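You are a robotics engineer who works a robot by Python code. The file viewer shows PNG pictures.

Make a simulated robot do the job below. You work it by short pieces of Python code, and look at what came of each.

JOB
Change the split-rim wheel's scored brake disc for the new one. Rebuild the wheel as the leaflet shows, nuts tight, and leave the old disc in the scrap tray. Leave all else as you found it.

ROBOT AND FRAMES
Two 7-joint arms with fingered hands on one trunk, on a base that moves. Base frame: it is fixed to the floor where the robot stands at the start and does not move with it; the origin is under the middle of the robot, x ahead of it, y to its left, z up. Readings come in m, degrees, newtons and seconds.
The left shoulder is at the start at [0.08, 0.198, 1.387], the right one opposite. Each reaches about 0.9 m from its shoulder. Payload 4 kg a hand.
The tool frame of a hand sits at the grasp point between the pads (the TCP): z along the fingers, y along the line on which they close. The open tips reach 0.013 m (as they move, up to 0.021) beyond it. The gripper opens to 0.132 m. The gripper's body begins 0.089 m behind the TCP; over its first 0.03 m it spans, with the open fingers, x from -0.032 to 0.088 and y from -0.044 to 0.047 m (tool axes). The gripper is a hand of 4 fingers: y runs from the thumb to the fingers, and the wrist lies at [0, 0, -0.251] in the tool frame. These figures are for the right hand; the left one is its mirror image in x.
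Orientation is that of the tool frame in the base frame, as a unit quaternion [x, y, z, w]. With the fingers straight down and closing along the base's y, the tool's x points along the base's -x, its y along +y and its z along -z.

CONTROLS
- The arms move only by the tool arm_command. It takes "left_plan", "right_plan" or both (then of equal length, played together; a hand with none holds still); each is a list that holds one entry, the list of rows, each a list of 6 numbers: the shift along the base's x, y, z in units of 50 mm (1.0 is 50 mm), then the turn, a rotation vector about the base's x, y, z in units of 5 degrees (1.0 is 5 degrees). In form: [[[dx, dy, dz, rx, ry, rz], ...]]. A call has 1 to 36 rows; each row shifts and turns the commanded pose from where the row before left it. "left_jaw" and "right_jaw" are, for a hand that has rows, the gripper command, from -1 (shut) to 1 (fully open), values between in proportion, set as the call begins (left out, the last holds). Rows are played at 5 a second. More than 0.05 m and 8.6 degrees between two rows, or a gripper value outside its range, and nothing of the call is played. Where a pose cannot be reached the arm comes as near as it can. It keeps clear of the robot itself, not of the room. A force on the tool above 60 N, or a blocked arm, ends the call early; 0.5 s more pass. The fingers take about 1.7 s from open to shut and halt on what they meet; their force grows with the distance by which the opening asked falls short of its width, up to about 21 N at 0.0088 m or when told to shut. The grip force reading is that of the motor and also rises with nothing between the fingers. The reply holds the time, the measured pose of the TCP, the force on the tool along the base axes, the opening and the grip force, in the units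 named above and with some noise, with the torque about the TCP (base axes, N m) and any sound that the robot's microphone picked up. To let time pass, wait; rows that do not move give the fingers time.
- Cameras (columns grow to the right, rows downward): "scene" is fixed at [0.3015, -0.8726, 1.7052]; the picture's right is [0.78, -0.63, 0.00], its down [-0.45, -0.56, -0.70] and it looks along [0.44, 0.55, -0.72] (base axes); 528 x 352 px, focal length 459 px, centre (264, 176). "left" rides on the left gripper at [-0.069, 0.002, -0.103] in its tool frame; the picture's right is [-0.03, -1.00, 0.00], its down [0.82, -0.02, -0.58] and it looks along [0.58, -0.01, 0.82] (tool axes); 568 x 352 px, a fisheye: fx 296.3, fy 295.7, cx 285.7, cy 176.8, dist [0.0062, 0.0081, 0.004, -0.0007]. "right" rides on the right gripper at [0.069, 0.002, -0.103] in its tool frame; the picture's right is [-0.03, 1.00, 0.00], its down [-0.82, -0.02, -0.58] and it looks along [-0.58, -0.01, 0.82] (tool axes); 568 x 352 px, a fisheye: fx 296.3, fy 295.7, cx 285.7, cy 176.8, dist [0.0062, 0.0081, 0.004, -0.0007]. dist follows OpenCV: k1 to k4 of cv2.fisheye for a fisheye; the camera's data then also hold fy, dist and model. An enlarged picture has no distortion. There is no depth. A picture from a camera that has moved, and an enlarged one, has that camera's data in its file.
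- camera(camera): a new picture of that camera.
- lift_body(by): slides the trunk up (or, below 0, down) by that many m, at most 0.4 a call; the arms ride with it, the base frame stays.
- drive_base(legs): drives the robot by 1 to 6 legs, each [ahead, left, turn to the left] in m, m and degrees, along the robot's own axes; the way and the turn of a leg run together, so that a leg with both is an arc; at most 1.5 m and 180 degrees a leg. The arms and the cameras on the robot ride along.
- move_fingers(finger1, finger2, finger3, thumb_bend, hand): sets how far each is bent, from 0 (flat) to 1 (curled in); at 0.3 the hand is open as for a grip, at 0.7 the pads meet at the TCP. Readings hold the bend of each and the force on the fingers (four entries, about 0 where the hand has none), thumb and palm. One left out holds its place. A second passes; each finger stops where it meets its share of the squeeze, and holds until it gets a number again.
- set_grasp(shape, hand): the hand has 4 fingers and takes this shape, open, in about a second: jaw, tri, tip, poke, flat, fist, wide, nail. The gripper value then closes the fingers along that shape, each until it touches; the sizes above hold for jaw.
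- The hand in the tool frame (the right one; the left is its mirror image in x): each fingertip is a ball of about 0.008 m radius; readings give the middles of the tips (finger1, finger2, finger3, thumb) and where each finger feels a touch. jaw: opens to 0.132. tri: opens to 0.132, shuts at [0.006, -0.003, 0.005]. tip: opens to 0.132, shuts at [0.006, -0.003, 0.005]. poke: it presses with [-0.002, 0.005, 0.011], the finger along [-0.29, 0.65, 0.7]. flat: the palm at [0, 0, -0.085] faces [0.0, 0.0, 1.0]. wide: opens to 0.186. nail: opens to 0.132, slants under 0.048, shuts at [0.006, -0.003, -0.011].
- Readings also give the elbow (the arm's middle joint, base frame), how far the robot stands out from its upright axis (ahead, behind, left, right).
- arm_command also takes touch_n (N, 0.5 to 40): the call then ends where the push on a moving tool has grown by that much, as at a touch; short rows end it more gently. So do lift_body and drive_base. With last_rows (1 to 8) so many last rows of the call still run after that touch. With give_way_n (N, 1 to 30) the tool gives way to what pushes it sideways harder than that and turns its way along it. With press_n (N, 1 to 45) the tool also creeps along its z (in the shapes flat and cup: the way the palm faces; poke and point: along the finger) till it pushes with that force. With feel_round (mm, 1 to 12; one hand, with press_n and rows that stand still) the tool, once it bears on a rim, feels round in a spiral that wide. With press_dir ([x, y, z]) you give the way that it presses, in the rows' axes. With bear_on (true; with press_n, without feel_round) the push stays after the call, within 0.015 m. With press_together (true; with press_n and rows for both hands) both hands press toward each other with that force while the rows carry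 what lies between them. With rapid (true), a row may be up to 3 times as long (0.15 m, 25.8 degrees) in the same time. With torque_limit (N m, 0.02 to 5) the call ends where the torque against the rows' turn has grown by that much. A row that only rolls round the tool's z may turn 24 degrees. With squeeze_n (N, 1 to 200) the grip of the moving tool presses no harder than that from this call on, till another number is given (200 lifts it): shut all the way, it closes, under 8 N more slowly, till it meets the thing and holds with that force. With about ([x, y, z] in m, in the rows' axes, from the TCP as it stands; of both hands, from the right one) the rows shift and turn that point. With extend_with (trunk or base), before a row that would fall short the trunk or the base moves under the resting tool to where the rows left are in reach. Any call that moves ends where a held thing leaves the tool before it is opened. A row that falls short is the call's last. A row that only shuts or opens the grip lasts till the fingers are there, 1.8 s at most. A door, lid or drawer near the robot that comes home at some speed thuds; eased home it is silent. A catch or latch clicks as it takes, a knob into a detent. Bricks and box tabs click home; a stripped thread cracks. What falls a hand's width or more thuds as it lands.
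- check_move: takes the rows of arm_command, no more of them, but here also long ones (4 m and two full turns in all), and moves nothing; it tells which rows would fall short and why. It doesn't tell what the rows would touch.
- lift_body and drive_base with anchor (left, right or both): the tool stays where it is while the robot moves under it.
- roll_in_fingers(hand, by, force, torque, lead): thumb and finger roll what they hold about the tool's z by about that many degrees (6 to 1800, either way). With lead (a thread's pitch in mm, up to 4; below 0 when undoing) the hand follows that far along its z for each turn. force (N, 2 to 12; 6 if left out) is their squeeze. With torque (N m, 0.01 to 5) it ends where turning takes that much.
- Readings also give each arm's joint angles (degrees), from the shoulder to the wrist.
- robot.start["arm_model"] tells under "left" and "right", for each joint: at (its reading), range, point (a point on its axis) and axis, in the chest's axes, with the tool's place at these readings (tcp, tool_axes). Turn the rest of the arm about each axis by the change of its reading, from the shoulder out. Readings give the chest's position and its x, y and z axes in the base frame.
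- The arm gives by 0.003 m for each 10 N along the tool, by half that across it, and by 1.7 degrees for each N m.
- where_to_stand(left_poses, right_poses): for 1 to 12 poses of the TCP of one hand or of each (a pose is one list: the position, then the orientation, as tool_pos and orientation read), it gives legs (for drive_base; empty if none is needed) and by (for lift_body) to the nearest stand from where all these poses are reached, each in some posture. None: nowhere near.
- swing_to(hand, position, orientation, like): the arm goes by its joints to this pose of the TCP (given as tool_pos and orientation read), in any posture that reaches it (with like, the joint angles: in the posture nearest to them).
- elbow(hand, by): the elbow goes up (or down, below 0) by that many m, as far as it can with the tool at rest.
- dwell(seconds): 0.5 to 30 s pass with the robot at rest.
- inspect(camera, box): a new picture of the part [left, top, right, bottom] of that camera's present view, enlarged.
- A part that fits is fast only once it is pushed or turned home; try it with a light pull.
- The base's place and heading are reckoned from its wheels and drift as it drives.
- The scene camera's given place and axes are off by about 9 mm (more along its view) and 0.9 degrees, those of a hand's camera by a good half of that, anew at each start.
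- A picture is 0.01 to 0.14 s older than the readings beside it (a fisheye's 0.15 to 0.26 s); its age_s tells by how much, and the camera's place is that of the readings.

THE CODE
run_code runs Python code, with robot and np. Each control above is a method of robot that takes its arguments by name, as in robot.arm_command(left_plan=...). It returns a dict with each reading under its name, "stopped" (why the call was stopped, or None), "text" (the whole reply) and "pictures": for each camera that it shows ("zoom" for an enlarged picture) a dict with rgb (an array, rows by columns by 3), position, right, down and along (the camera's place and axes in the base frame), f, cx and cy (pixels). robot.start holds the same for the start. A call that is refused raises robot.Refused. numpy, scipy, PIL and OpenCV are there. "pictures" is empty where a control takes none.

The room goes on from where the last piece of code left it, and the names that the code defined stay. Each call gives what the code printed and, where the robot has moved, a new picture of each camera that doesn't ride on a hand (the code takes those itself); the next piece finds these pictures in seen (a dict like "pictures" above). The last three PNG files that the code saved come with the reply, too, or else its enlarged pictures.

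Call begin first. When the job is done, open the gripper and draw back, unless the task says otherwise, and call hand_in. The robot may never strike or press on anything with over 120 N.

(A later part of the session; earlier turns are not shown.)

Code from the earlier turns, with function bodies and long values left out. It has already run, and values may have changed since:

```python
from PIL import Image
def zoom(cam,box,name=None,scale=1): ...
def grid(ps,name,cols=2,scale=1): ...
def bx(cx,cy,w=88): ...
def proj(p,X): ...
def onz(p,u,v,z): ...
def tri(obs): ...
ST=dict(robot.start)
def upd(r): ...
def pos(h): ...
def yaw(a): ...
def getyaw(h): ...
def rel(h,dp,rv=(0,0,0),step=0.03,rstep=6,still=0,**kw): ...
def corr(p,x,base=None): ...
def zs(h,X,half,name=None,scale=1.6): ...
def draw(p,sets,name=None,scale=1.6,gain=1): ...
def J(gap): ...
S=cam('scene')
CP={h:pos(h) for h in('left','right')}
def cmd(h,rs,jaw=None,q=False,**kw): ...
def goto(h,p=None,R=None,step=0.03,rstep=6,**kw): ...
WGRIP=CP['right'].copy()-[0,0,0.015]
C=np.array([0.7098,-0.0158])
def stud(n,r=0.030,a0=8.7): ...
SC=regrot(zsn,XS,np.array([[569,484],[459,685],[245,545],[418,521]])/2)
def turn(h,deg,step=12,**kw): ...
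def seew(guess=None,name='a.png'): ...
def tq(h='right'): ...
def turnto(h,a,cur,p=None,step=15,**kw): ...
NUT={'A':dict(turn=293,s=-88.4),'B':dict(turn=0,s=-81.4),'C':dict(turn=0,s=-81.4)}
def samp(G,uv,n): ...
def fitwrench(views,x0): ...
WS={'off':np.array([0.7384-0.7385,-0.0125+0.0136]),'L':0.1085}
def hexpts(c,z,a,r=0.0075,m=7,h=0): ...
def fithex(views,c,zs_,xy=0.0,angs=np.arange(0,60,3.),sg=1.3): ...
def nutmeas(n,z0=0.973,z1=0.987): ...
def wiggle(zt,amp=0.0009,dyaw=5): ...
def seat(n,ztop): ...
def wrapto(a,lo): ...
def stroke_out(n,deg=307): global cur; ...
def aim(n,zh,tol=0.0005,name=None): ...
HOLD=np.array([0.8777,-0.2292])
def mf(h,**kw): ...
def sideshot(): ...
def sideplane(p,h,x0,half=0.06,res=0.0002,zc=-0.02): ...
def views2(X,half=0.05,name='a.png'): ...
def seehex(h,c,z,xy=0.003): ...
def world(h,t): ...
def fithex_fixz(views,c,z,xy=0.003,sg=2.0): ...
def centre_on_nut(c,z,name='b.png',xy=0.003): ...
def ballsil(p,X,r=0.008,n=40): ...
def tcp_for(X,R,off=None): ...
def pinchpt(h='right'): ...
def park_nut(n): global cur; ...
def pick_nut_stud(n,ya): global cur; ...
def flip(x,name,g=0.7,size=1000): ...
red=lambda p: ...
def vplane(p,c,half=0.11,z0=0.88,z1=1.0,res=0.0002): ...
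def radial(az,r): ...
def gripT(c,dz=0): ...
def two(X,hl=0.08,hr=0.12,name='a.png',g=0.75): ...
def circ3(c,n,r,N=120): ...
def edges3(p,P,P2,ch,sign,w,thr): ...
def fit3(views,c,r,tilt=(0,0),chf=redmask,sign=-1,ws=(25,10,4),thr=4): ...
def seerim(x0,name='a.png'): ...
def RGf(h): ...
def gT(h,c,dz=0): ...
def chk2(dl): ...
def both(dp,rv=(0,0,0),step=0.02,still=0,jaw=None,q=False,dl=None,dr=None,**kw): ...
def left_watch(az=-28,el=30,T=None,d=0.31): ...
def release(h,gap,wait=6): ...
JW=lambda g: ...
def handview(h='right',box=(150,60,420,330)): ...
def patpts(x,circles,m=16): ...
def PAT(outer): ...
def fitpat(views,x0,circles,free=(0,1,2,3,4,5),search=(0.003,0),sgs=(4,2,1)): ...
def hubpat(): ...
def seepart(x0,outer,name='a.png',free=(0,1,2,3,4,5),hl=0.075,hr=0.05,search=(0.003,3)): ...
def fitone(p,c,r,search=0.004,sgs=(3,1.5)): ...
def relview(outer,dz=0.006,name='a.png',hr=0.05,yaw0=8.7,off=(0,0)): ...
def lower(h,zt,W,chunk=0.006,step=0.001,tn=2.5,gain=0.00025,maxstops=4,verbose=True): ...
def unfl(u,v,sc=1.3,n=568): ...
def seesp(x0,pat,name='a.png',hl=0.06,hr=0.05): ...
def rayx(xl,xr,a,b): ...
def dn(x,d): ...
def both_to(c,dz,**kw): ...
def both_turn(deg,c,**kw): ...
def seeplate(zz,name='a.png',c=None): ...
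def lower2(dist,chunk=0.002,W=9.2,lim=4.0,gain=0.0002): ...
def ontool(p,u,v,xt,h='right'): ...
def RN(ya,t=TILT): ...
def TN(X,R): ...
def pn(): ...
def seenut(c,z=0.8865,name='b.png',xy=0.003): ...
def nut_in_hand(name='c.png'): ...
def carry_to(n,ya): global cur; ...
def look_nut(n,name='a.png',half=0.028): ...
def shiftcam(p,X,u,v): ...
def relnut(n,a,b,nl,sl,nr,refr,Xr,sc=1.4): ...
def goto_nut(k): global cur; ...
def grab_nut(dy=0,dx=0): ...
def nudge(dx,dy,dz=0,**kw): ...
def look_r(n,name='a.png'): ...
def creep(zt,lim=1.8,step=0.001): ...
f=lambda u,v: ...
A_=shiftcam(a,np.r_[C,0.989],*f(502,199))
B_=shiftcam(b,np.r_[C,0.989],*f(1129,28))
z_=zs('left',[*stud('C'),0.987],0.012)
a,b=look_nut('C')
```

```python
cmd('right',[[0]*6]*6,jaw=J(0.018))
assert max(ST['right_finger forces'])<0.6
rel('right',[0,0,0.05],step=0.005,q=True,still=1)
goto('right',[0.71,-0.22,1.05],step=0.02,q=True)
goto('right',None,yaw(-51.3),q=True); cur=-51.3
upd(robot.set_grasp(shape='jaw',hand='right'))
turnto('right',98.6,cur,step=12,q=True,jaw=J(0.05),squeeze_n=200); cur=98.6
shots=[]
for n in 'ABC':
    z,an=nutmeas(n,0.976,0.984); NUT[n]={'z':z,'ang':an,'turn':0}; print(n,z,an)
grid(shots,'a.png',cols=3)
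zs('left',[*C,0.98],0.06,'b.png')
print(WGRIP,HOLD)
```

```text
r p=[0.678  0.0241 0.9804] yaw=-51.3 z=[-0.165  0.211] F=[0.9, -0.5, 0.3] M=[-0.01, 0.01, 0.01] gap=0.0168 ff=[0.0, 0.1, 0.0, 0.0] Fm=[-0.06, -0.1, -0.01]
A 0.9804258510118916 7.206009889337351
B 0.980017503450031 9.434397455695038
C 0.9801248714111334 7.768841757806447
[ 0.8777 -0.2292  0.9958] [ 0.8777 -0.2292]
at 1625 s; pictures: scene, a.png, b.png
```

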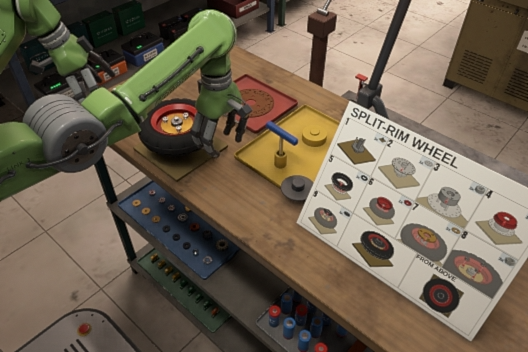

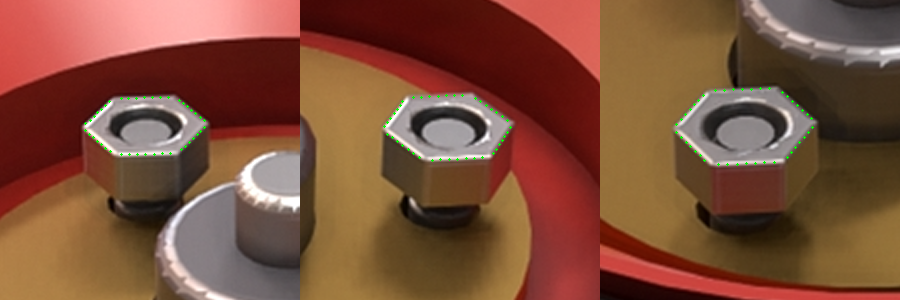

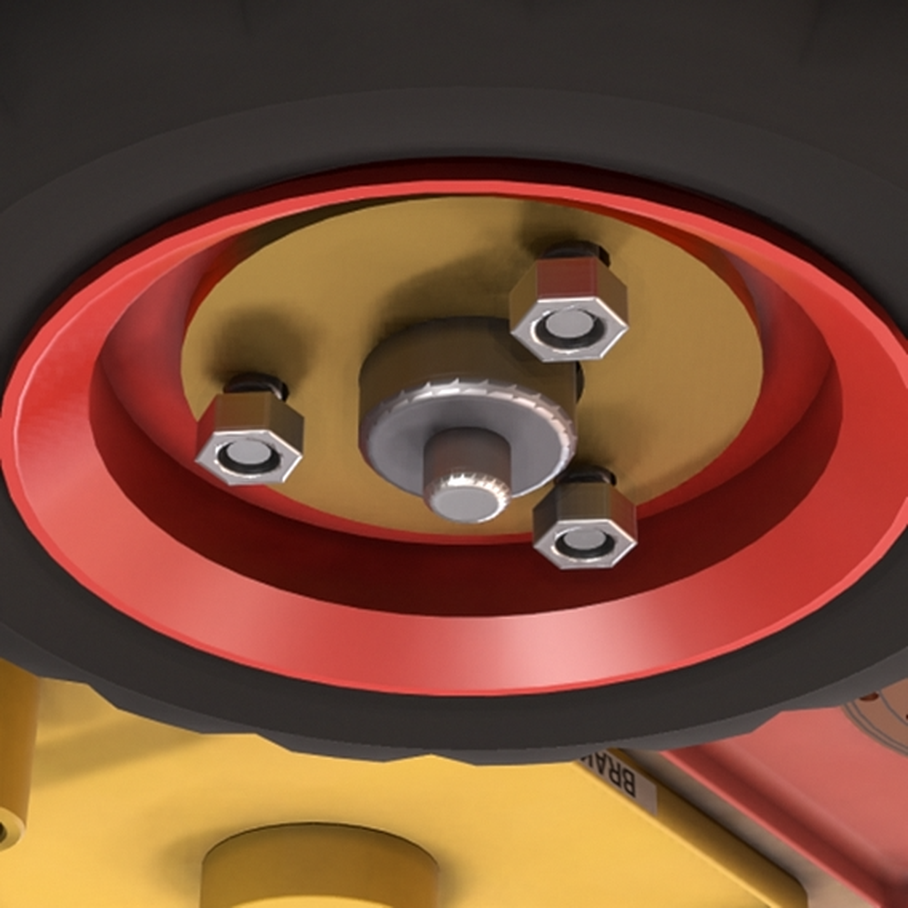

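```python
goto('right',[*HOLD,1.06],yaw(98.6),step=0.025,q=True)
goto('right',[*HOLD,1.025],yaw(98.6),step=0.012,still=3)
b=zs('right',[*HOLD,1.0],0.08)
u=np.array([-np.sin(np.radians(8.6)),np.cos(np.radians(8.6)),0]); v=np.array([u[1],-u[0],0])
P=[np.r_[HOLD,1.0]+s*u+t*v for s in np.linspace(-0.05,0.05,21) for t in(-0.008,0,0.008)]
Image.fromarray(draw(b,[P],scale=1.6)['rgb'][::-1,::-1]).save('a.png')
zoom('scene',bx(*proj(corr(S,SC),[*HOLD,0.96])[0],110),'c.png',2)
```

```text
r p=[ 0.877  -0.2312  1.0261] yaw=98.4 z=[-0.001 -0.002] F=[0.8, 0.1, 0.5] M=[0.01, -0.01, 0.0] gap=0.0497 ff=[0.0, 0.1, 0.0, 0.1] Fm=[0.32, -0.16, -0.67]
at 1629 s; pictures: scene, a.png, c.png
```

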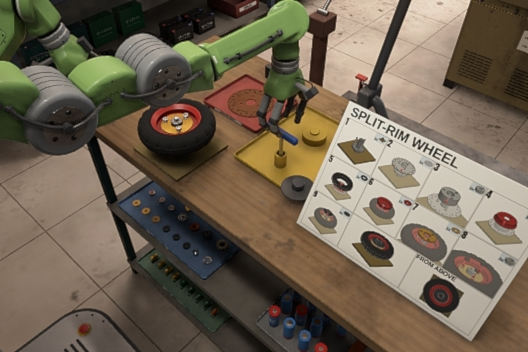

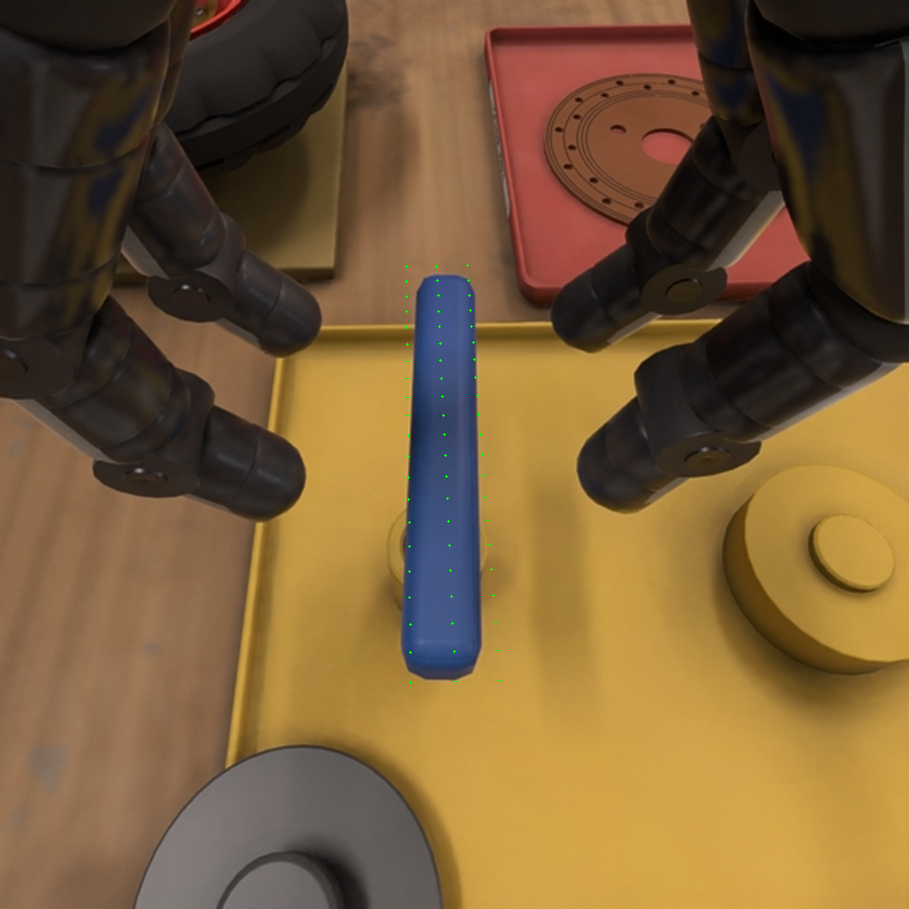

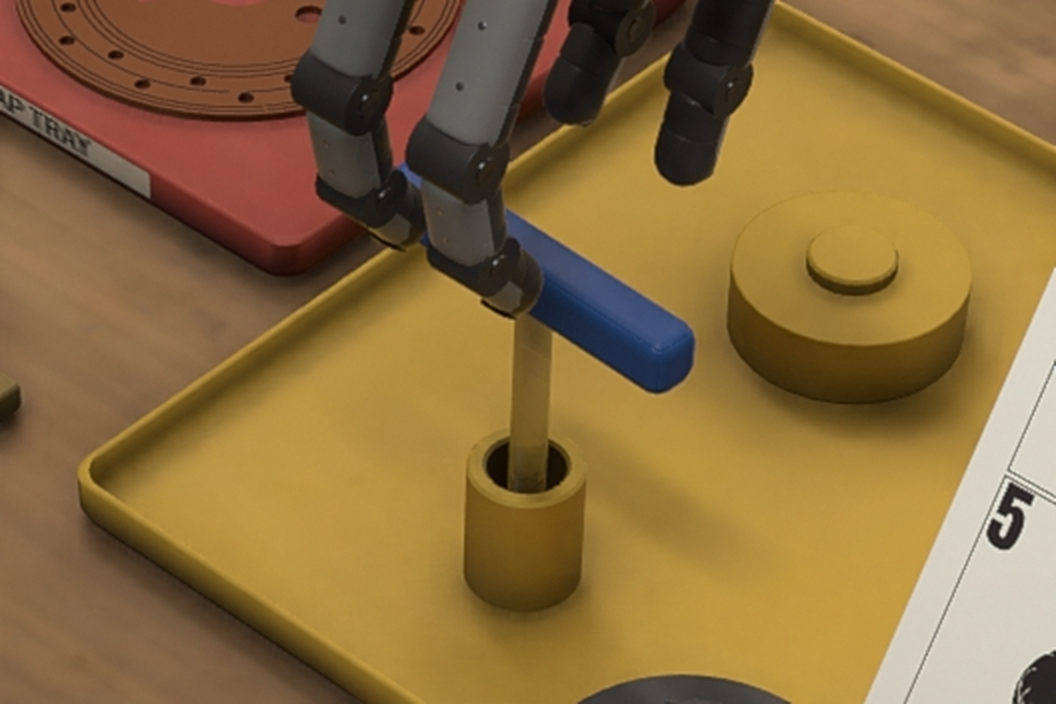

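```python
goto('right',WGRIP,yaw(97.3),step=0.005,still=2)
cmd('right',[[0]*6]*8,jaw=-1,squeeze_n=200); tq()
r=rel('right',[0,0,0.05],step=0.004,touch_n=6,still=2); tq()
assert not r['stopped']
goto('right',[CP['right'][0],CP['right'][1],1.115],step=0.012,q=True)
cur=97.3
turnto('right',98.6,cur,q=True); cur=98.6
goto('right',[*stud('A'),1.115],step=0.02,q=True)
goto('right',[*stud('A'),1.105],step=0.005,still=2)
g=np.r_[CP['right'][:2],CP['right'][2]-0.109,0,0]
x=seew(g); print(x,CP['right']-x[:3],np.degrees(x[3:]))
```

```text
r p=[ 0.877  -0.2297  0.9949] yaw=97.5 z=[-0.001 -0.002] F=[0.4, 0.6, 0.5] M=[0.03, 0.02, -0.01] gap=0.0497 ff=[0.0, 0.0, 0.0, 0.1] Fm=[0.19, 0.12, -0.36]
r p=[ 0.8769 -0.2296  0.9948] yaw=97.5 z=[-0.001 -0.002] F=[0.6, 0.5, 0.0] M=[-0.03, -0.02, -0.01] gap=0.0117 ff=[17.9, 18.4, 18.4, 18.0] Fm=[0.09, -0.1, -0.03]
yaw=97.5 z=0.9948 M=[-0.03, -0.02, -0.01] F=[0.09, -0.1, -0.03] tipsy=[ 14.4  14.5 -11.9 -12.3] ff=[17.9, 18.4, 18.4, 0.0, 18.0, 0.0]
r p=[ 0.8751 -0.2294  1.0449] yaw=97.5 z=[-0.001 -0.002] F=[0.3, 0.5, -2.1] M=[0.02, -0.02, 0.04] gap=0.0117 ff=[18.2, 18.6, 18.4, 18.2] Fm=[-0.01, -0.31, -0.76]
yaw=97.5 z=1.0449 M=[0.02, -0.02, 0.04] F=[-0.01, -0.31, -0.76] tipsy=[ 14.4  14.5 -11.9 -12.3] ff=[18.2, 18.6, 18.4, 0.1, 18.2, 0.0]
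r p=[ 0.7387 -0.0112  1.1042] yaw=98.6 z=[-0.003 -0.003] F=[0.0, 0.2, -0.6] M=[0.02, -0.04, -0.01] gap=0.0117 ff=[17.9, 18.6, 18.6, 17.9] Fm=[-0.16, 0.22, -1.49]
[ 0.7405 -0.0113  0.9966 -0.016   0.0049] [-0.0011  0.0001  0.1084] [-0.9142  0.2799]
at 1645 s; pictures: scene, a.png
```

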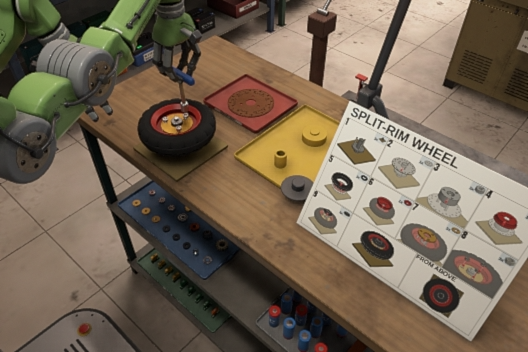

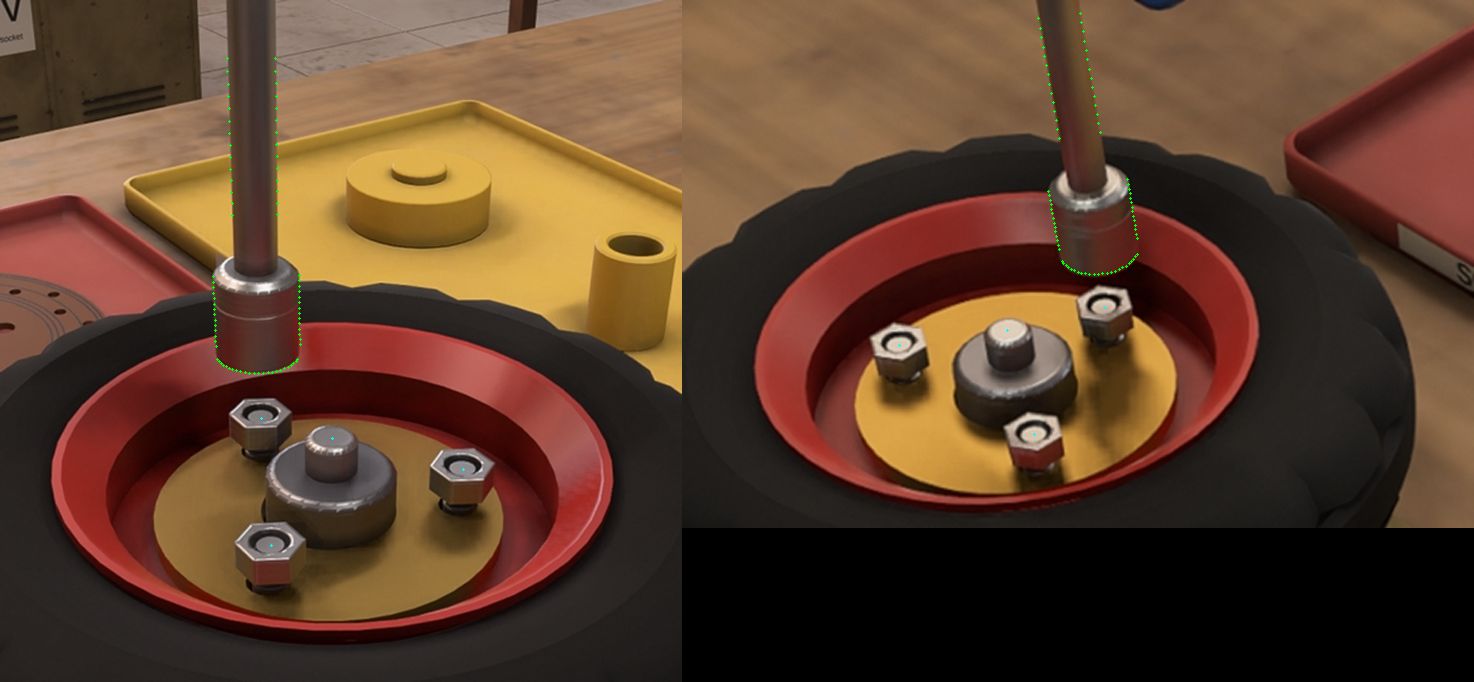

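```python
WS['L']=0.1085; WS['off']=np.array([-0.0011,0.0001])
def seat_on(n,smax=226):
    global cur
    N=NUT[n]; s=wrapto(N['ang']-90,smax-60)
    zh=max(0.9835,N['z']+0.004)+WS['L']
    if CP['right'][2]<1.104 and np.linalg.norm(CP['right'][:2]-stud(n))>0.006: rel('right',[0,0,1.107-CP['right'][2]],q=True)
    if np.linalg.norm(CP['right'][:2]-stud(n))>0.006: goto('right',[*stud(n),1.107],step=0.012,q=True)
    turnto('right',s,cur,[*stud(n),1.103],q=True,step=20); cur=s
    x=seew(np.r_[CP['right'][:2],CP['right'][2]-WS['L'],0,0],name=None); WS['off']=CP['right'][:2]-x[:2]
    goto('right',[*(stud(n)+WS['off']),zh],step=0.006,q=True,still=1)
    return seat(n,N['z'])
def lift_meas(n,dz=(-0.003,0.002)):
    N=NUT[n]
    r=rel('right',[0,0,1.109-CP['right'][2]],step=0.003,touch_n=4,q=True,still=1)
    z,an=nutmeas(n,N['z']+dz[0],N['z']+dz[1]); print(n,'turn',round(N['turn']),'z',round(z,4),'ang',round(an,1),'expected',round((cur+90)%60,1)); d=z-N['z']; N['z']=z;N['ang']=an
    return (not r['stopped']),d
def stroke_in(n,deg=320,tl=0.2):
    global cur
    N=NUT[n]
    if not seat_on(n): print('not seated'); return False
    s=cur; deg=min(deg,s+110)
    r=rel('right',[0,0,-deg/360*0.00125],[0,0,-deg],rstep=8.55,q=True,torque_limit=tl)
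    if r['stopped']: print('torque stop'); tq(); return False
    tq(); N['turn']+=deg-7
    turn('right',7,step=7,q=True); cur=s-deg+7
    ok,d=lift_meas(n)
    return ok and d<-0.0004
shots=[]
print(stroke_in('A'))
grid(shots,'c.png',cols=3,scale=1.5)
```

```text
aim [0.2 1. ] z 0.9848 tilt [ 0.8 -0.4] L 0.108
yaw=-102.9 z=1.0837 M=[0.08, 0.07, 0.05] F=[-0.16, 0.22, -1.49] tipsy=[ 13.8  14.5 -11.9 -12.3] ff=[19.1, 19.6, 19.2, 0.1, 19.9, 0.0]
A turn 313 z 0.9797 ang 51.9 expected 54.2
True
at 1662 s; pictures: scene, b.png, c.png
```

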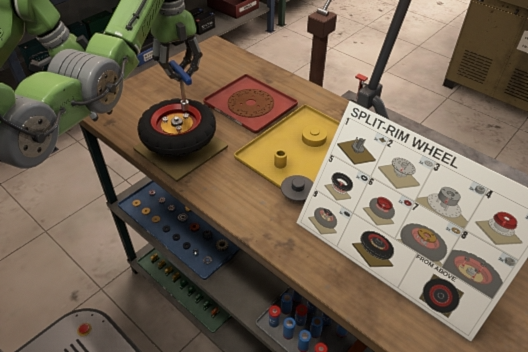

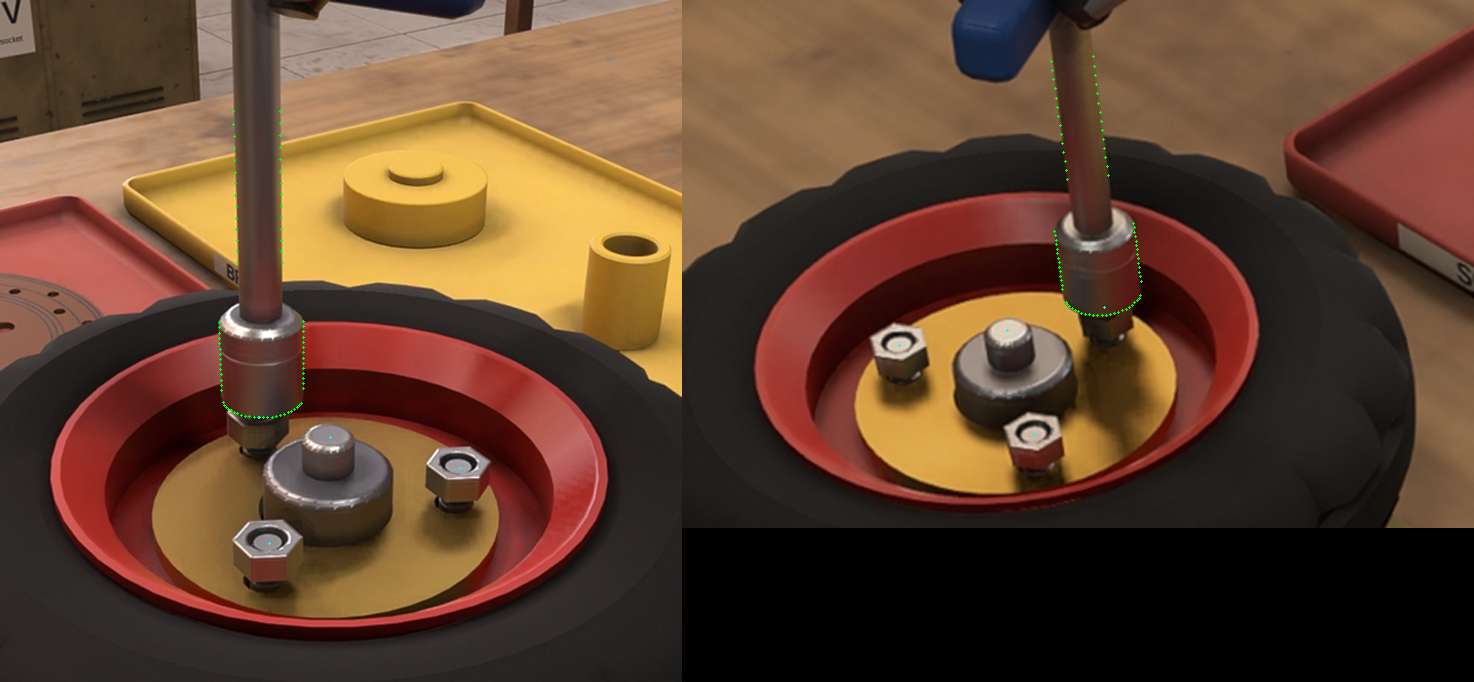

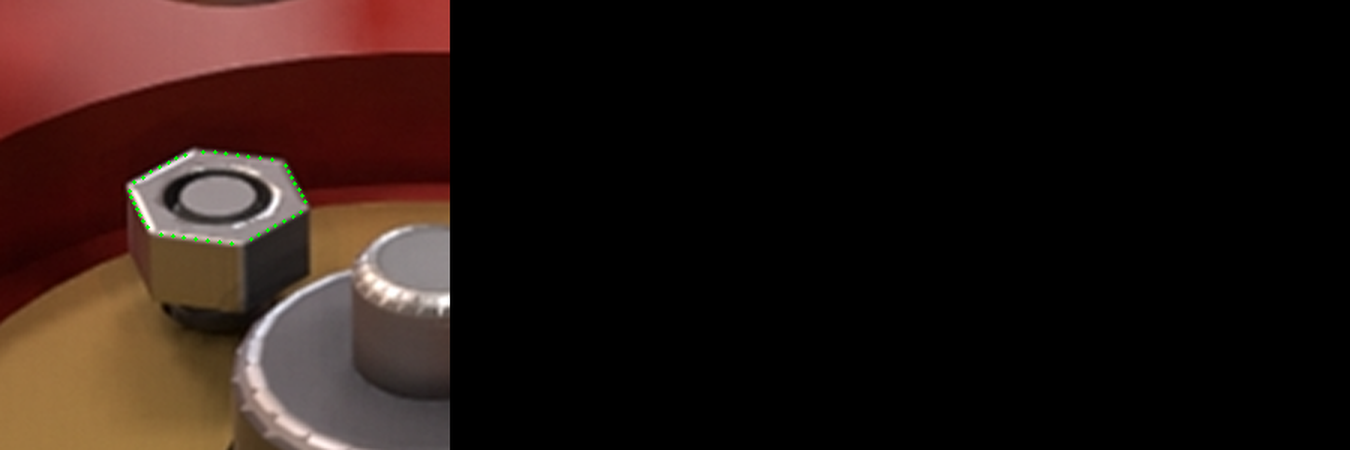

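```python
shots=[]
for n in 'BC':
    ok=stroke_in(n); print(n,ok)
    if not ok: break
grid(shots,'c.png',cols=3,scale=1.5)
```

```text
aim [ 0.6 -1.6] z 0.9818 tilt [ 0.2 -0.6] L 0.1107
  aim [-0.8 -0.8] z 0.9841 tilt [ 0.2 -0.1] L 0.1085
r p=[ 0.6991 -0.0422  1.0883] yaw=-140.7 z=[-0.004 -0.001] F=[-0.4, 0.2, -0.9] M=[0.02, -0.01, 0.02] gap=0.0118 ff=[18.6, 19.9, 19.7, 19.0] | stopped in row 5 (right hand): the force on the tool changed by as much as was asked
r p=[ 0.7002 -0.0423  1.0887] yaw=-140.6 z=[-0.007  0.002] F=[0.0, 0.6, 1.0] M=[0.03, 0.03, -0.01] gap=0.0118 ff=[18.6, 20.2, 19.9, 19.2] | stopped in row 3 (right hand): the force on the tool changed by as much as was asked
r p=[ 0.7    -0.042   1.0887] yaw=-141.0 z=[-0.004  0.001] F=[-0.7, -0.6, -0.2] M=[-0.01, 0.0, -0.01] gap=0.0118 ff=[18.6, 20.3, 19.8, 19.3] | stopped in row 2 (right hand): the force on the tool changed by as much as was asked
  aim [0.9 0.8] z 0.9836 tilt [-0.  -0.1] L 0.1121
yaw=-100.7 z=1.0857 M=[0.03, 0.06, 0.02] F=[-0.16, 0.22, -1.49] tipsy=[ 13.8  14.2 -11.9 -12.3] ff=[18.4, 20.4, 19.8, 0.0, 19.5, 0.1]
B turn 313 z 0.9793 ang 53.2 expected 56.4
B True
  aim [-0.2 -0.4] z 0.9845 tilt [-0.2 -0.2] L 0.1081
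r p=[0.6897 0.0099 1.0876] yaw=-142.4 z=[0. 0.] F=[-1.0, -0.2, 0.2] M=[-0.02, 0.03, 0.0] gap=0.0118 ff=[18.8, 20.8, 20.6, 19.2] | stopped in row 5 (right hand): the force on the tool changed by as much as was asked
yaw=-101.9 z=1.0855 M=[0.0, -0.01, -0.04] F=[-0.16, 0.22, -1.49] tipsy=[ 13.8  13.9 -11.9 -12.3] ff=[19.4, 20.9, 20.7, 0.0, 19.5, 0.0]
C turn 313 z 0.9786 ang 2.6 expected 54.8
C True
at 1719 s; pictures: scene, b.png, c.png
```

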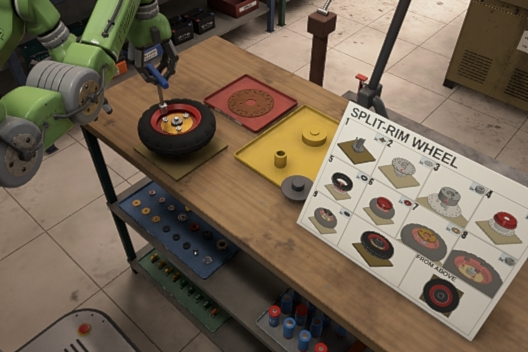

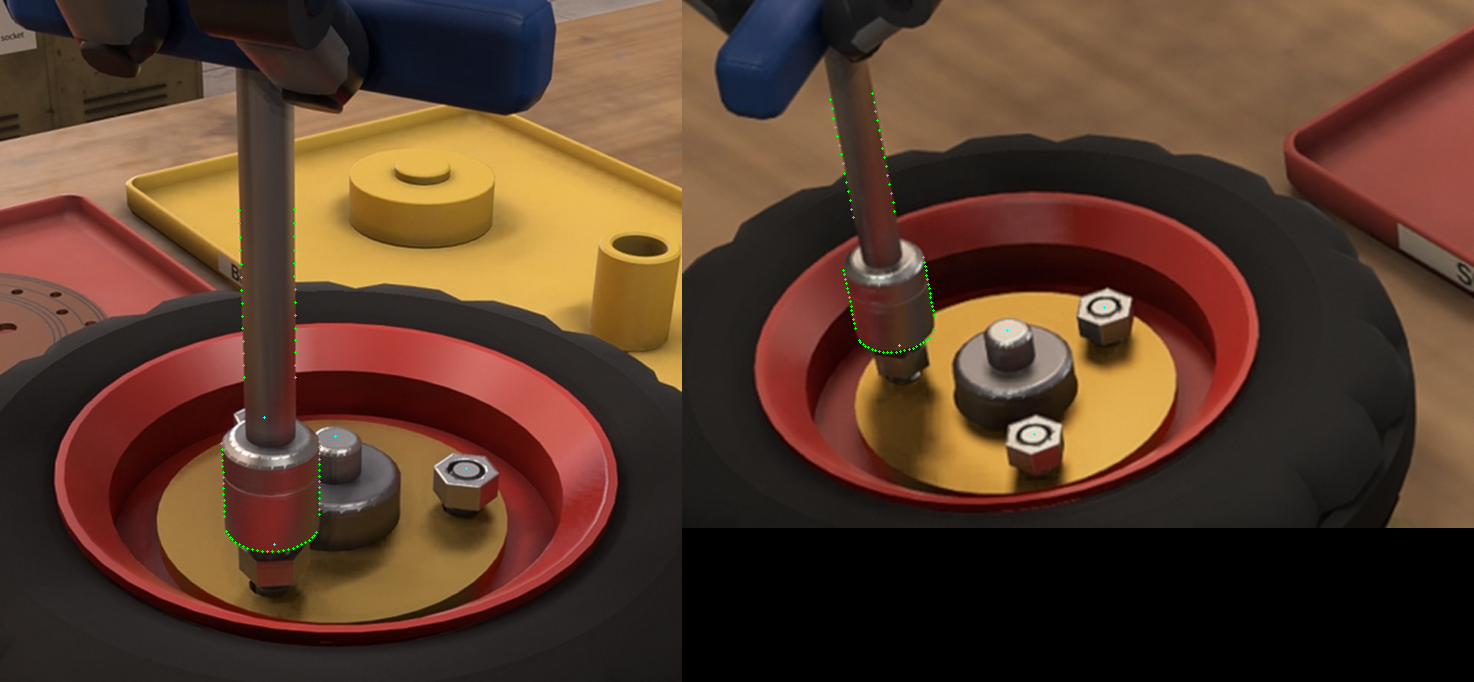

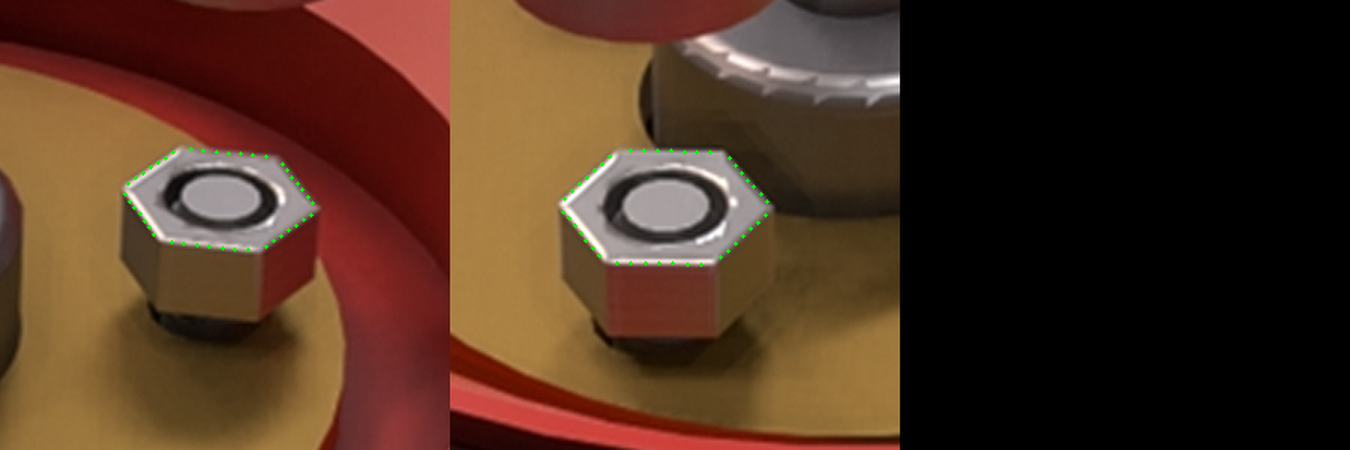

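```python
def lift_meas(n,dz=(-0.002,0.002)):
    N=NUT[n]; ze=0.980-N['turn']/360*0.00125
    r=rel('right',[0,0,1.109-CP['right'][2]],step=0.003,touch_n=4,q=True,still=1)
    z,an=nutmeas(n,ze+dz[0],ze+dz[1]); print(n,'turn',round(N['turn']),'z',round(z,4),'exp z',round(ze,4),'ang',round(an,1),'expected',round((cur+90)%60,1)); N['z']=(z+ze)/2;N['ang']=an
    return (not r['stopped']) and abs(z-ze)<0.0009,-1
shots=[]
for n in 'CCAABB':
    ok=stroke_in(n); print(n,ok)
    if not ok: break
grid(shots,'c.png',cols=3,scale=1.5)
```

```text
aim [0.7 0.5] z 0.983 tilt [ 0.3 -0.3] L 0.1092
yaw=-107.2 z=1.0824 M=[-0.06, 0.0, 0.0] F=[-0.16, 0.22, -1.49] tipsy=[ 13.8  13.9 -11.9 -12.9] ff=[20.5, 19.6, 20.3, 0.1, 19.7, 0.0]
C turn 626 z 0.9785 exp z 0.9778 ang 46.3 expected 49.6
C True
  aim [1.2 1.2] z 0.9822 tilt [-0.4 -0.2] L 0.1098
  aim [ 0.1 -0.5] z 0.9853 tilt [-0.5 -0.3] L 0.107
yaw=-110.3 z=1.0810 M=[-0.12, 0.09, 0.03] F=[-0.16, 0.22, -1.49] tipsy=[ 13.8  13.9 -11.9 -12.1] ff=[19.1, 19.5, 19.8, 0.0, 19.2, 0.0]
C turn 925 z 0.977 exp z 0.9768 ang 43.3 expected 47.0
C True
  aim [-0.4  0.2] z 0.9862 tilt [-0.6 -0.5] L 0.1061
yaw=-110.0 z=1.0856 M=[-0.01, 0.02, 0.01] F=[-0.16, 0.22, -1.49] tipsy=[ 13.8  13.9 -11.9 -12.2] ff=[19.2, 20.4, 20.0, 0.0, 19.7, 0.0]
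A turn 618 z 0.9785 exp z 0.9779 ang 49.7 expected 47.0
A True
  aim [-0.6 -0.8] z 0.9836 tilt [-0.2 -0.4] L 0.1084
yaw=-109.8 z=1.0845 M=[-0.06, 0.0, 0.01] F=[-0.16, 0.22, -1.49] tipsy=[ 13.8  13.9 -11.9 -12.2] ff=[19.9, 20.4, 20.2, 0.0, 19.8, 0.0]
A turn 921 z 0.9773 exp z 0.9768 ang 48.6 expected 47.0
A True
  aim [0.8 0.8] z 0.9851 tilt [-0.4 -0.4] L 0.1071
yaw=-109.8 z=1.0850 M=[-0.05, 0.01, -0.02] F=[-0.16, 0.22, -1.49] tipsy=[ 13.8  13.9 -11.9 -12.3] ff=[20.1, 19.8, 20.0, 0.0, 20.0, 0.0]
B turn 619 z 0.9783 exp z 0.9778 ang 48.8 expected 47.0
B True
  aim [-0.5 -0.9] z 0.9821 tilt [-0.4 -0.6] L 0.1098
yaw=-110.2 z=1.0843 M=[-0.04, 0.01, 0.01] F=[-0.16, 0.22, -1.49] tipsy=[ 13.8  13.9 -11.9 -12.1] ff=[19.5, 19.8, 19.9, 0.0, 19.3, 0.0]
B turn 921 z 0.9772 exp z 0.9768 ang 48.7 expected 47.0
B True
at 1839 s; pictures: scene, b.png, c.png
```

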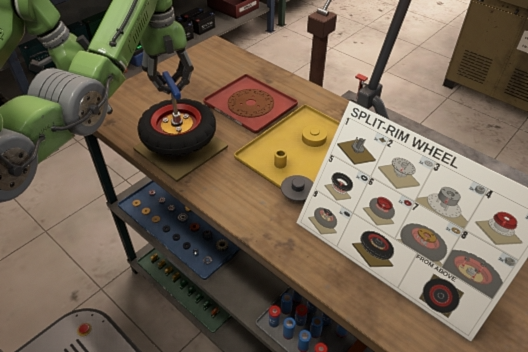

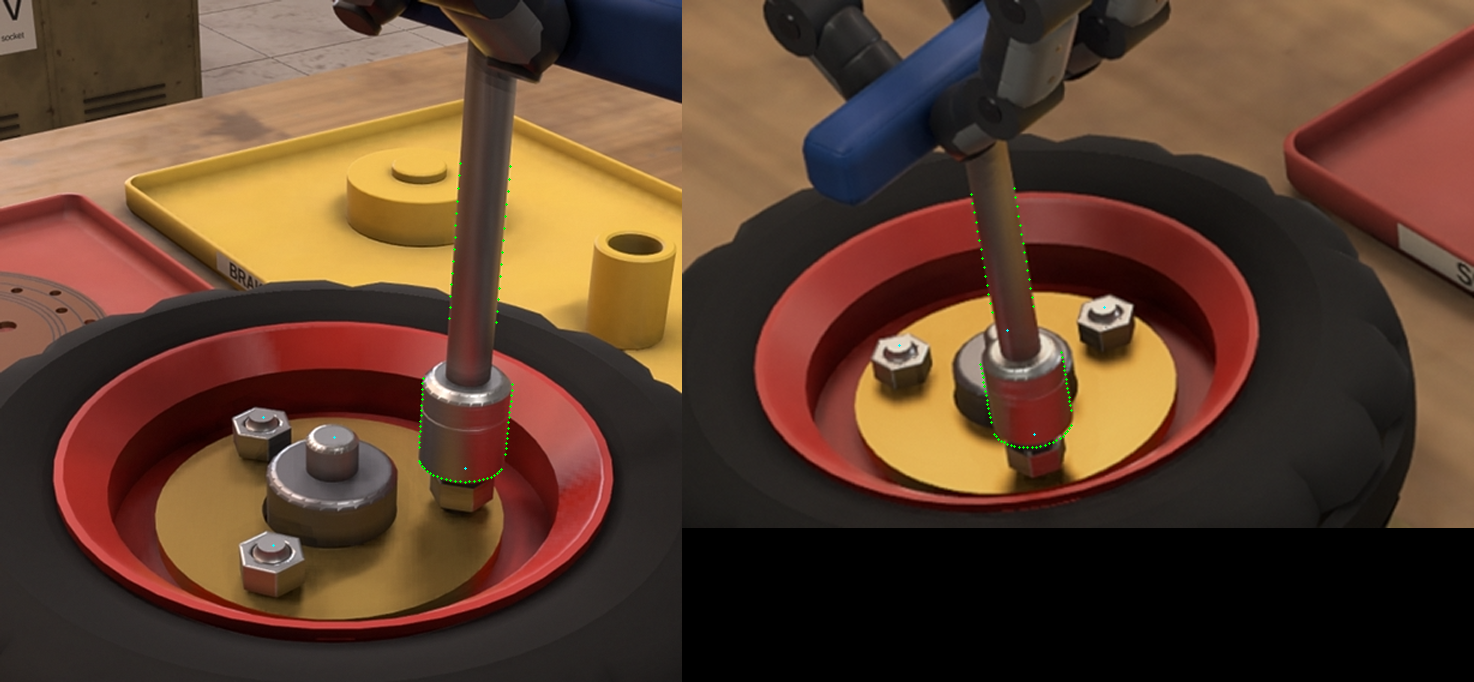

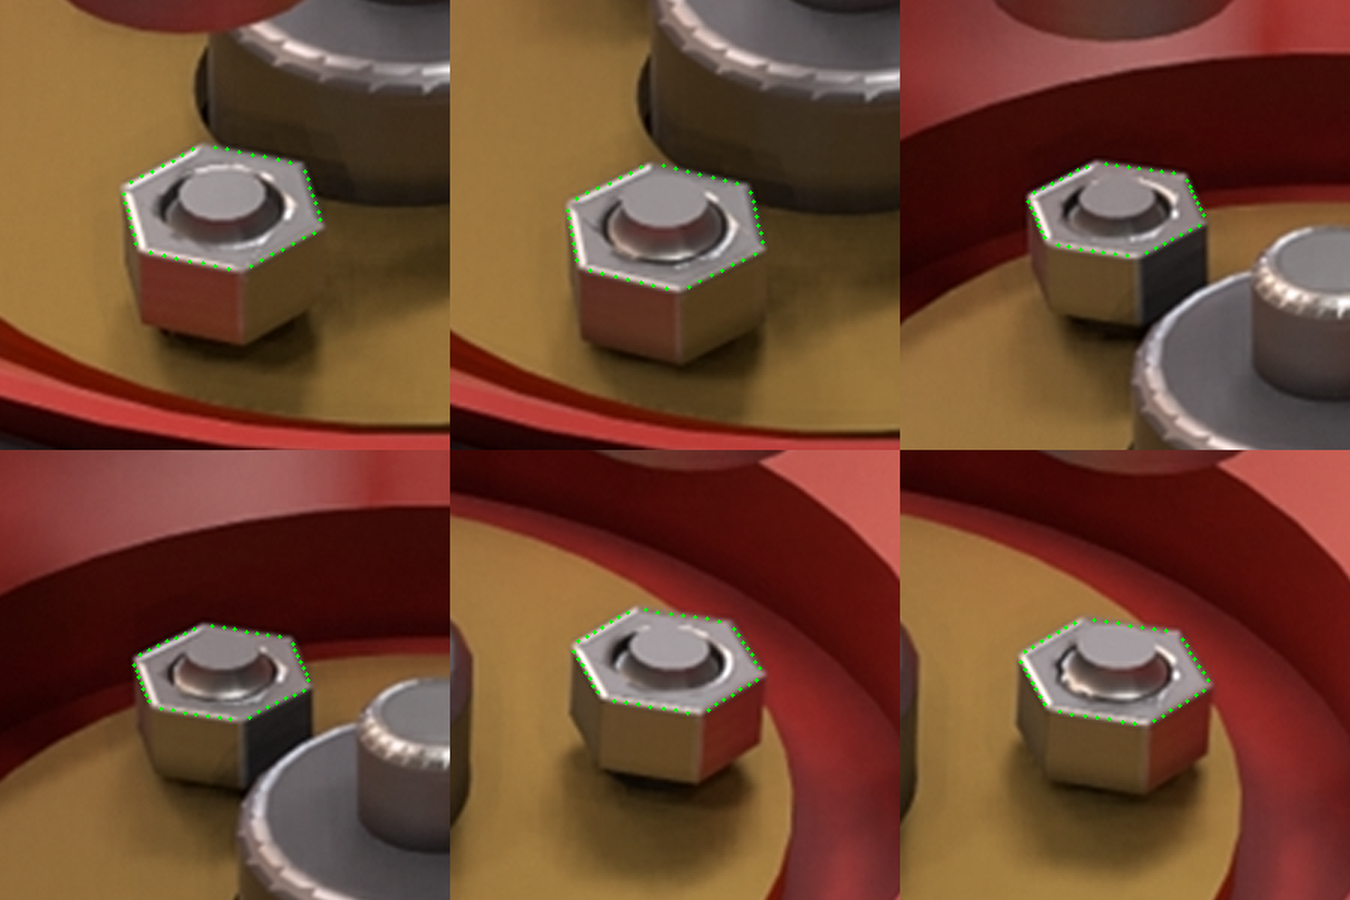

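```python
shots=[]
for n in 'BCA':
    ok=stroke_in(n); print(n,ok)
    if not ok: break
grid(shots,'c.png',cols=3,scale=1.5)
```

```text
aim [1.4 0.7] z 0.9822 tilt [-0.1 -0.4] L 0.1098
r p=[ 0.6985 -0.0402  1.086 ] yaw=-161.6 z=[ 0.001 -0.004] F=[-0.9, 0.1, -1.8] M=[0.01, 0.0, 0.02] gap=0.012 ff=[19.3, 19.7, 19.7, 19.2] | stopped in row 6 (right hand): the force on the tool changed by as much as was asked
yaw=-109.8 z=1.0811 M=[-0.07, 0.03, 0.02] F=[-0.16, 0.22, -1.49] tipsy=[ 13.8  13.9 -11.9 -12.1] ff=[18.5, 20.8, 20.5, 0.0, 18.7, 0.0]
B turn 1223 z 0.9758 exp z 0.9758 ang 44.0 expected 47.0
B True
  aim [0.1 0.8] z 0.9851 tilt [-0.5 -1. ] L 0.1071
yaw=-109.8 z=1.0808 M=[0.05, -0.04, 0.01] F=[-0.16, 0.22, -1.49] tipsy=[ 13.8  13.9 -11.9 -12.1] ff=[18.2, 19.6, 19.7, 0.0, 18.2, 0.0]
C turn 1222 z 0.976 exp z 0.9758 ang 43.9 expected 47.0
C True
  aim [0.7 0.9] z 0.9865 tilt [-0.3  0.4] L 0.1055
  (off by [0.0007 0.0004 0.0052] )
yaw=-109.8 z=1.0851 M=[-0.02, 0.04, 0.0] F=[-0.16, 0.22, -1.49] tipsy=[ 13.8  13.9 -11.9 -12.8] ff=[18.6, 20.4, 19.1, 0.0, 19.8, 0.1]
A turn 1222 z 0.9762 exp z 0.9758 ang 45.1 expected 47.0
A True
at 1904 s; pictures: scene, b.png, c.png
```

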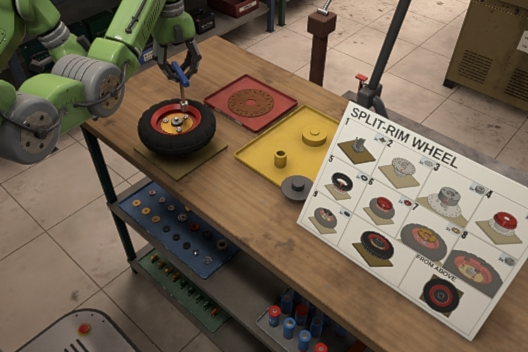

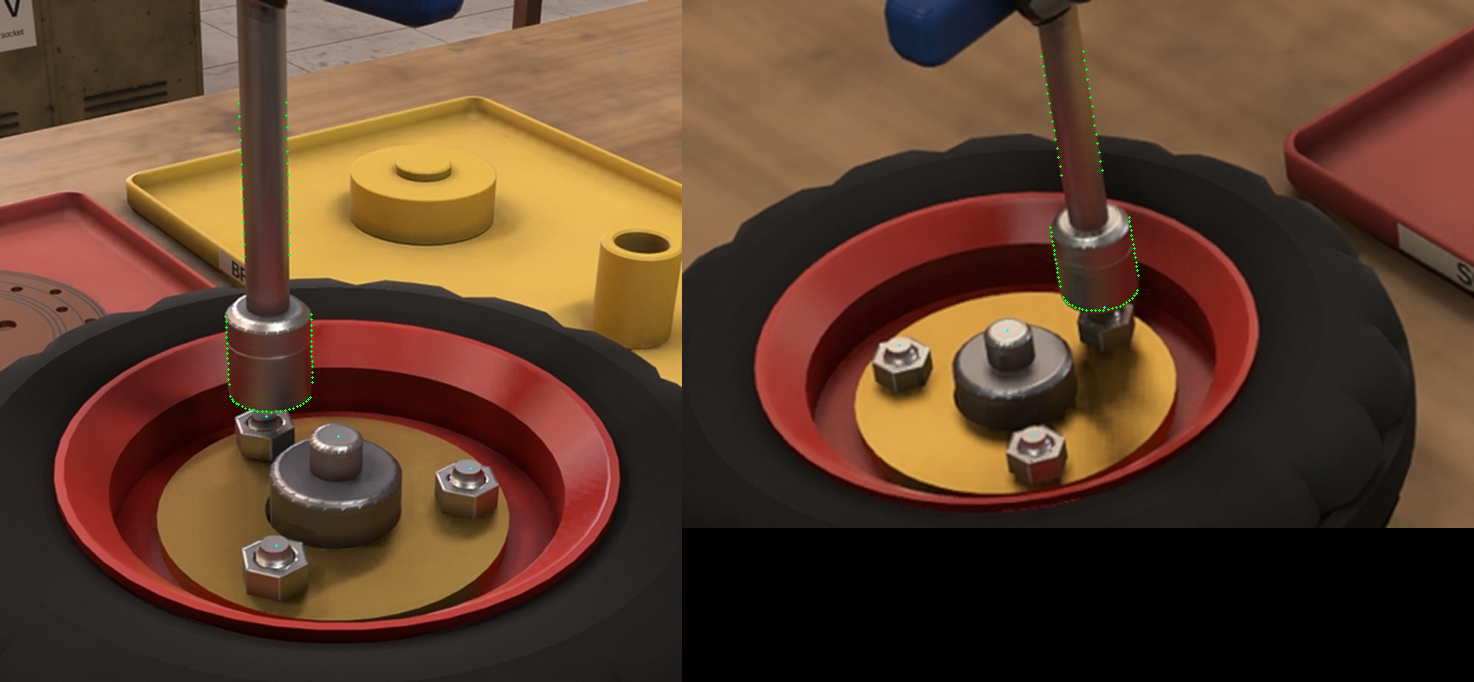

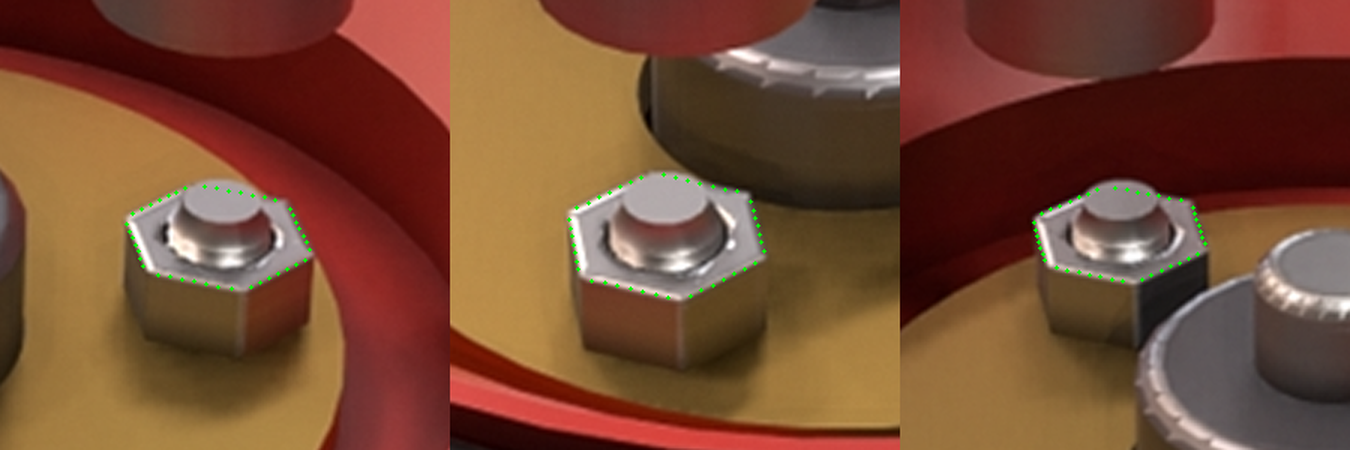

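```python
def mz(k=3):
    v=[]
    for i in range(k):
        upd(robot.dwell(seconds=0.5)); v.append(ST['right_moment'])
    return np.mean(v,0)
def deep(n):
    r=rel('right',[0,0,-0.006],step=0.001,touch_n=3,q=True); rel('right',[0,0,0.0004],q=True,still=2)
    x=seew(np.r_[stud(n),pos('right')[2]-WS['L'],0,0],name='b.png'); print('socket z',round(x[2],4),'tcp',pos('right')[2],ST['right_mean force'],r['stopped'])
def step_in(n,deg,rstep=3,tl=0.25):
    global cur
    y0=getyaw('right')
    r=rel('right',[0,0,0],[0,0,-deg],rstep=rstep,q=True,torque_limit=tl)
    d=(y0-getyaw('right')+180)%360-180
    if not r['stopped']: d=deg
    cur-=d; NUT[n]['turn']+=d; m=mz()
    print(n,'turn',round(NUT[n]['turn']),'yaw',round(cur,1),'M',m.round(3),'F',ST['right_mean force'],'z',pos('right')[2],'ff',ST['right_finger forces'][:5],'STOP' if r['stopped'] else '')
    return m[2],r['stopped']
assert seat_on('A'); deep('A'); NUT['A']['turn']-=7
print(mz())
for i in range(20):
    m,st=step_in('A',15,rstep=3,tl=0.2)
    if st or m>0.17 or cur<-90: break
```

```text
aim [0.2 0.9] z 0.9827 tilt [-0.3 -0.6] L 0.1094
r p=[ 0.7403 -0.0089  1.0782] yaw=-165.4 z=[-0.008 -0.003] F=[-0.5, 0.3, 0.2] M=[0.0, 0.01, 0.0] gap=0.0119 ff=[19.6, 19.7, 19.7, 19.7] | stopped in row 4 (right hand): the force on the tool changed by as much as was asked
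socket z 0.9693 tcp 1.0783 [0.24, -0.07, -0.28] stopped in row 4 (right hand): the force on the tool changed by as much as was asked; the commanded pose now lies on the row's line, as far along as the tool got
[ 0.0067  0.0167 -0.0167]
A turn 1230 yaw 180.1 M [-0.023  0.013  0.03 ] F [0.36, -0.45, -0.89] z 1.0788 ff [19.0, 20.4, 19.3, 0.1, 19.9] 
A turn 1245 yaw 165.1 M [-0.033 -0.01   0.017] F [0.32, -0.01, -0.66] z 1.0786 ff [19.4, 20.4, 19.3, 0.0, 20.1] 
A turn 1260 yaw 150.1 M [-0.007  0.003  0.02 ] F [-0.04, -0.78, -0.68] z 1.0783 ff [19.5, 19.8, 19.9, 0.0, 19.2] 
A turn 1275 yaw 135.1 M [-0.053 -0.007  0.017] F [0.05, -0.44, -0.77] z 1.079 ff [19.6, 19.6, 19.6, 0.0, 19.3] 
A turn 1290 yaw 120.1 M [-0.01   0.017  0.   ] F [0.13, -0.44, -0.54] z 1.0782 ff [19.3, 20.0, 20.0, 0.0, 18.9] 
A turn 1305 yaw 105.1 M [-0.067 -0.023  0.023] F [0.41, -1.02, -2.88] z 1.0784 ff [19.0, 19.9, 19.7, 0.0, 19.1] 
A turn 1320 yaw 90.1 M [-0.163 -0.023  0.05 ] F [0.51, -1.52, -0.6] z 1.0788 ff [18.7, 19.9, 18.8, 0.0, 20.0] 
A turn 1335 yaw 75.1 M [-0.107 -0.017  0.04 ] F [-0.05, -1.02, -0.48] z 1.0787 ff [18.3, 20.1, 18.8, 0.0, 19.9] 
A turn 1350 yaw 60.1 M [-0.087  0.067  0.04 ] F [-0.65, -1.43, -0.57] z 1.0786 ff [19.4, 19.8, 19.4, 0.0, 20.0] 
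A turn 1365 yaw 45.1 M [-0.09   0.06   0.073] F [-0.62, -0.94, -0.63] z 1.0776 ff [19.5, 20.2, 19.4, 0.0, 20.2] 
A turn 1380 yaw 30.1 M [-0.073  0.057  0.03 ] F [-0.85, -0.86, -0.08] z 1.0776 ff [18.0, 20.6, 19.4, 0.0, 19.8] 
A turn 1395 yaw 15.1 M [-0.06   0.093  0.067] F [-0.44, -0.91, -0.62] z 1.0775 ff [18.2, 21.0, 19.5, 0.0, 20.1] 
A turn 1410 yaw 0.1 M [-0.047  0.073  0.113] F [-1.09, -1.01, -5.56] z 1.0793 ff [17.8, 20.5, 19.0, 0.0, 20.1] 
A turn 1425 yaw -14.9 M [-0.027  0.037  0.13 ] F [-0.92, -0.83, -6.34] z 1.0788 ff [17.8, 20.4, 18.9, 0.1, 20.2] 
A turn 1440 yaw -29.9 M [-0.023  0.073  0.097] F [-1.23, 0.04, -3.7] z 1.0787 ff [18.1, 20.1, 19.5, 0.0, 19.4] 
A turn 1455 yaw -44.9 M [-0.01  0.02  0.17] F [-0.9, -0.47, -3.17] z 1.0787 ff [17.4, 21.2, 19.4, 0.0, 20.1] 
A turn 1470 yaw -59.9 M [-0.033  0.047  0.163] F [-1.04, -0.12, -6.27] z 1.0789 ff [17.1, 20.6, 18.9, 0.0, 20.0] 
A turn 1485 yaw -74.9 M [-0.023  0.017  0.203] F [-0.94, -0.54, -3.64] z 1.0796 ff [16.5, 21.4, 18.6, 0.1, 20.1]
at 1970 s; pictures: scene, b.png
```

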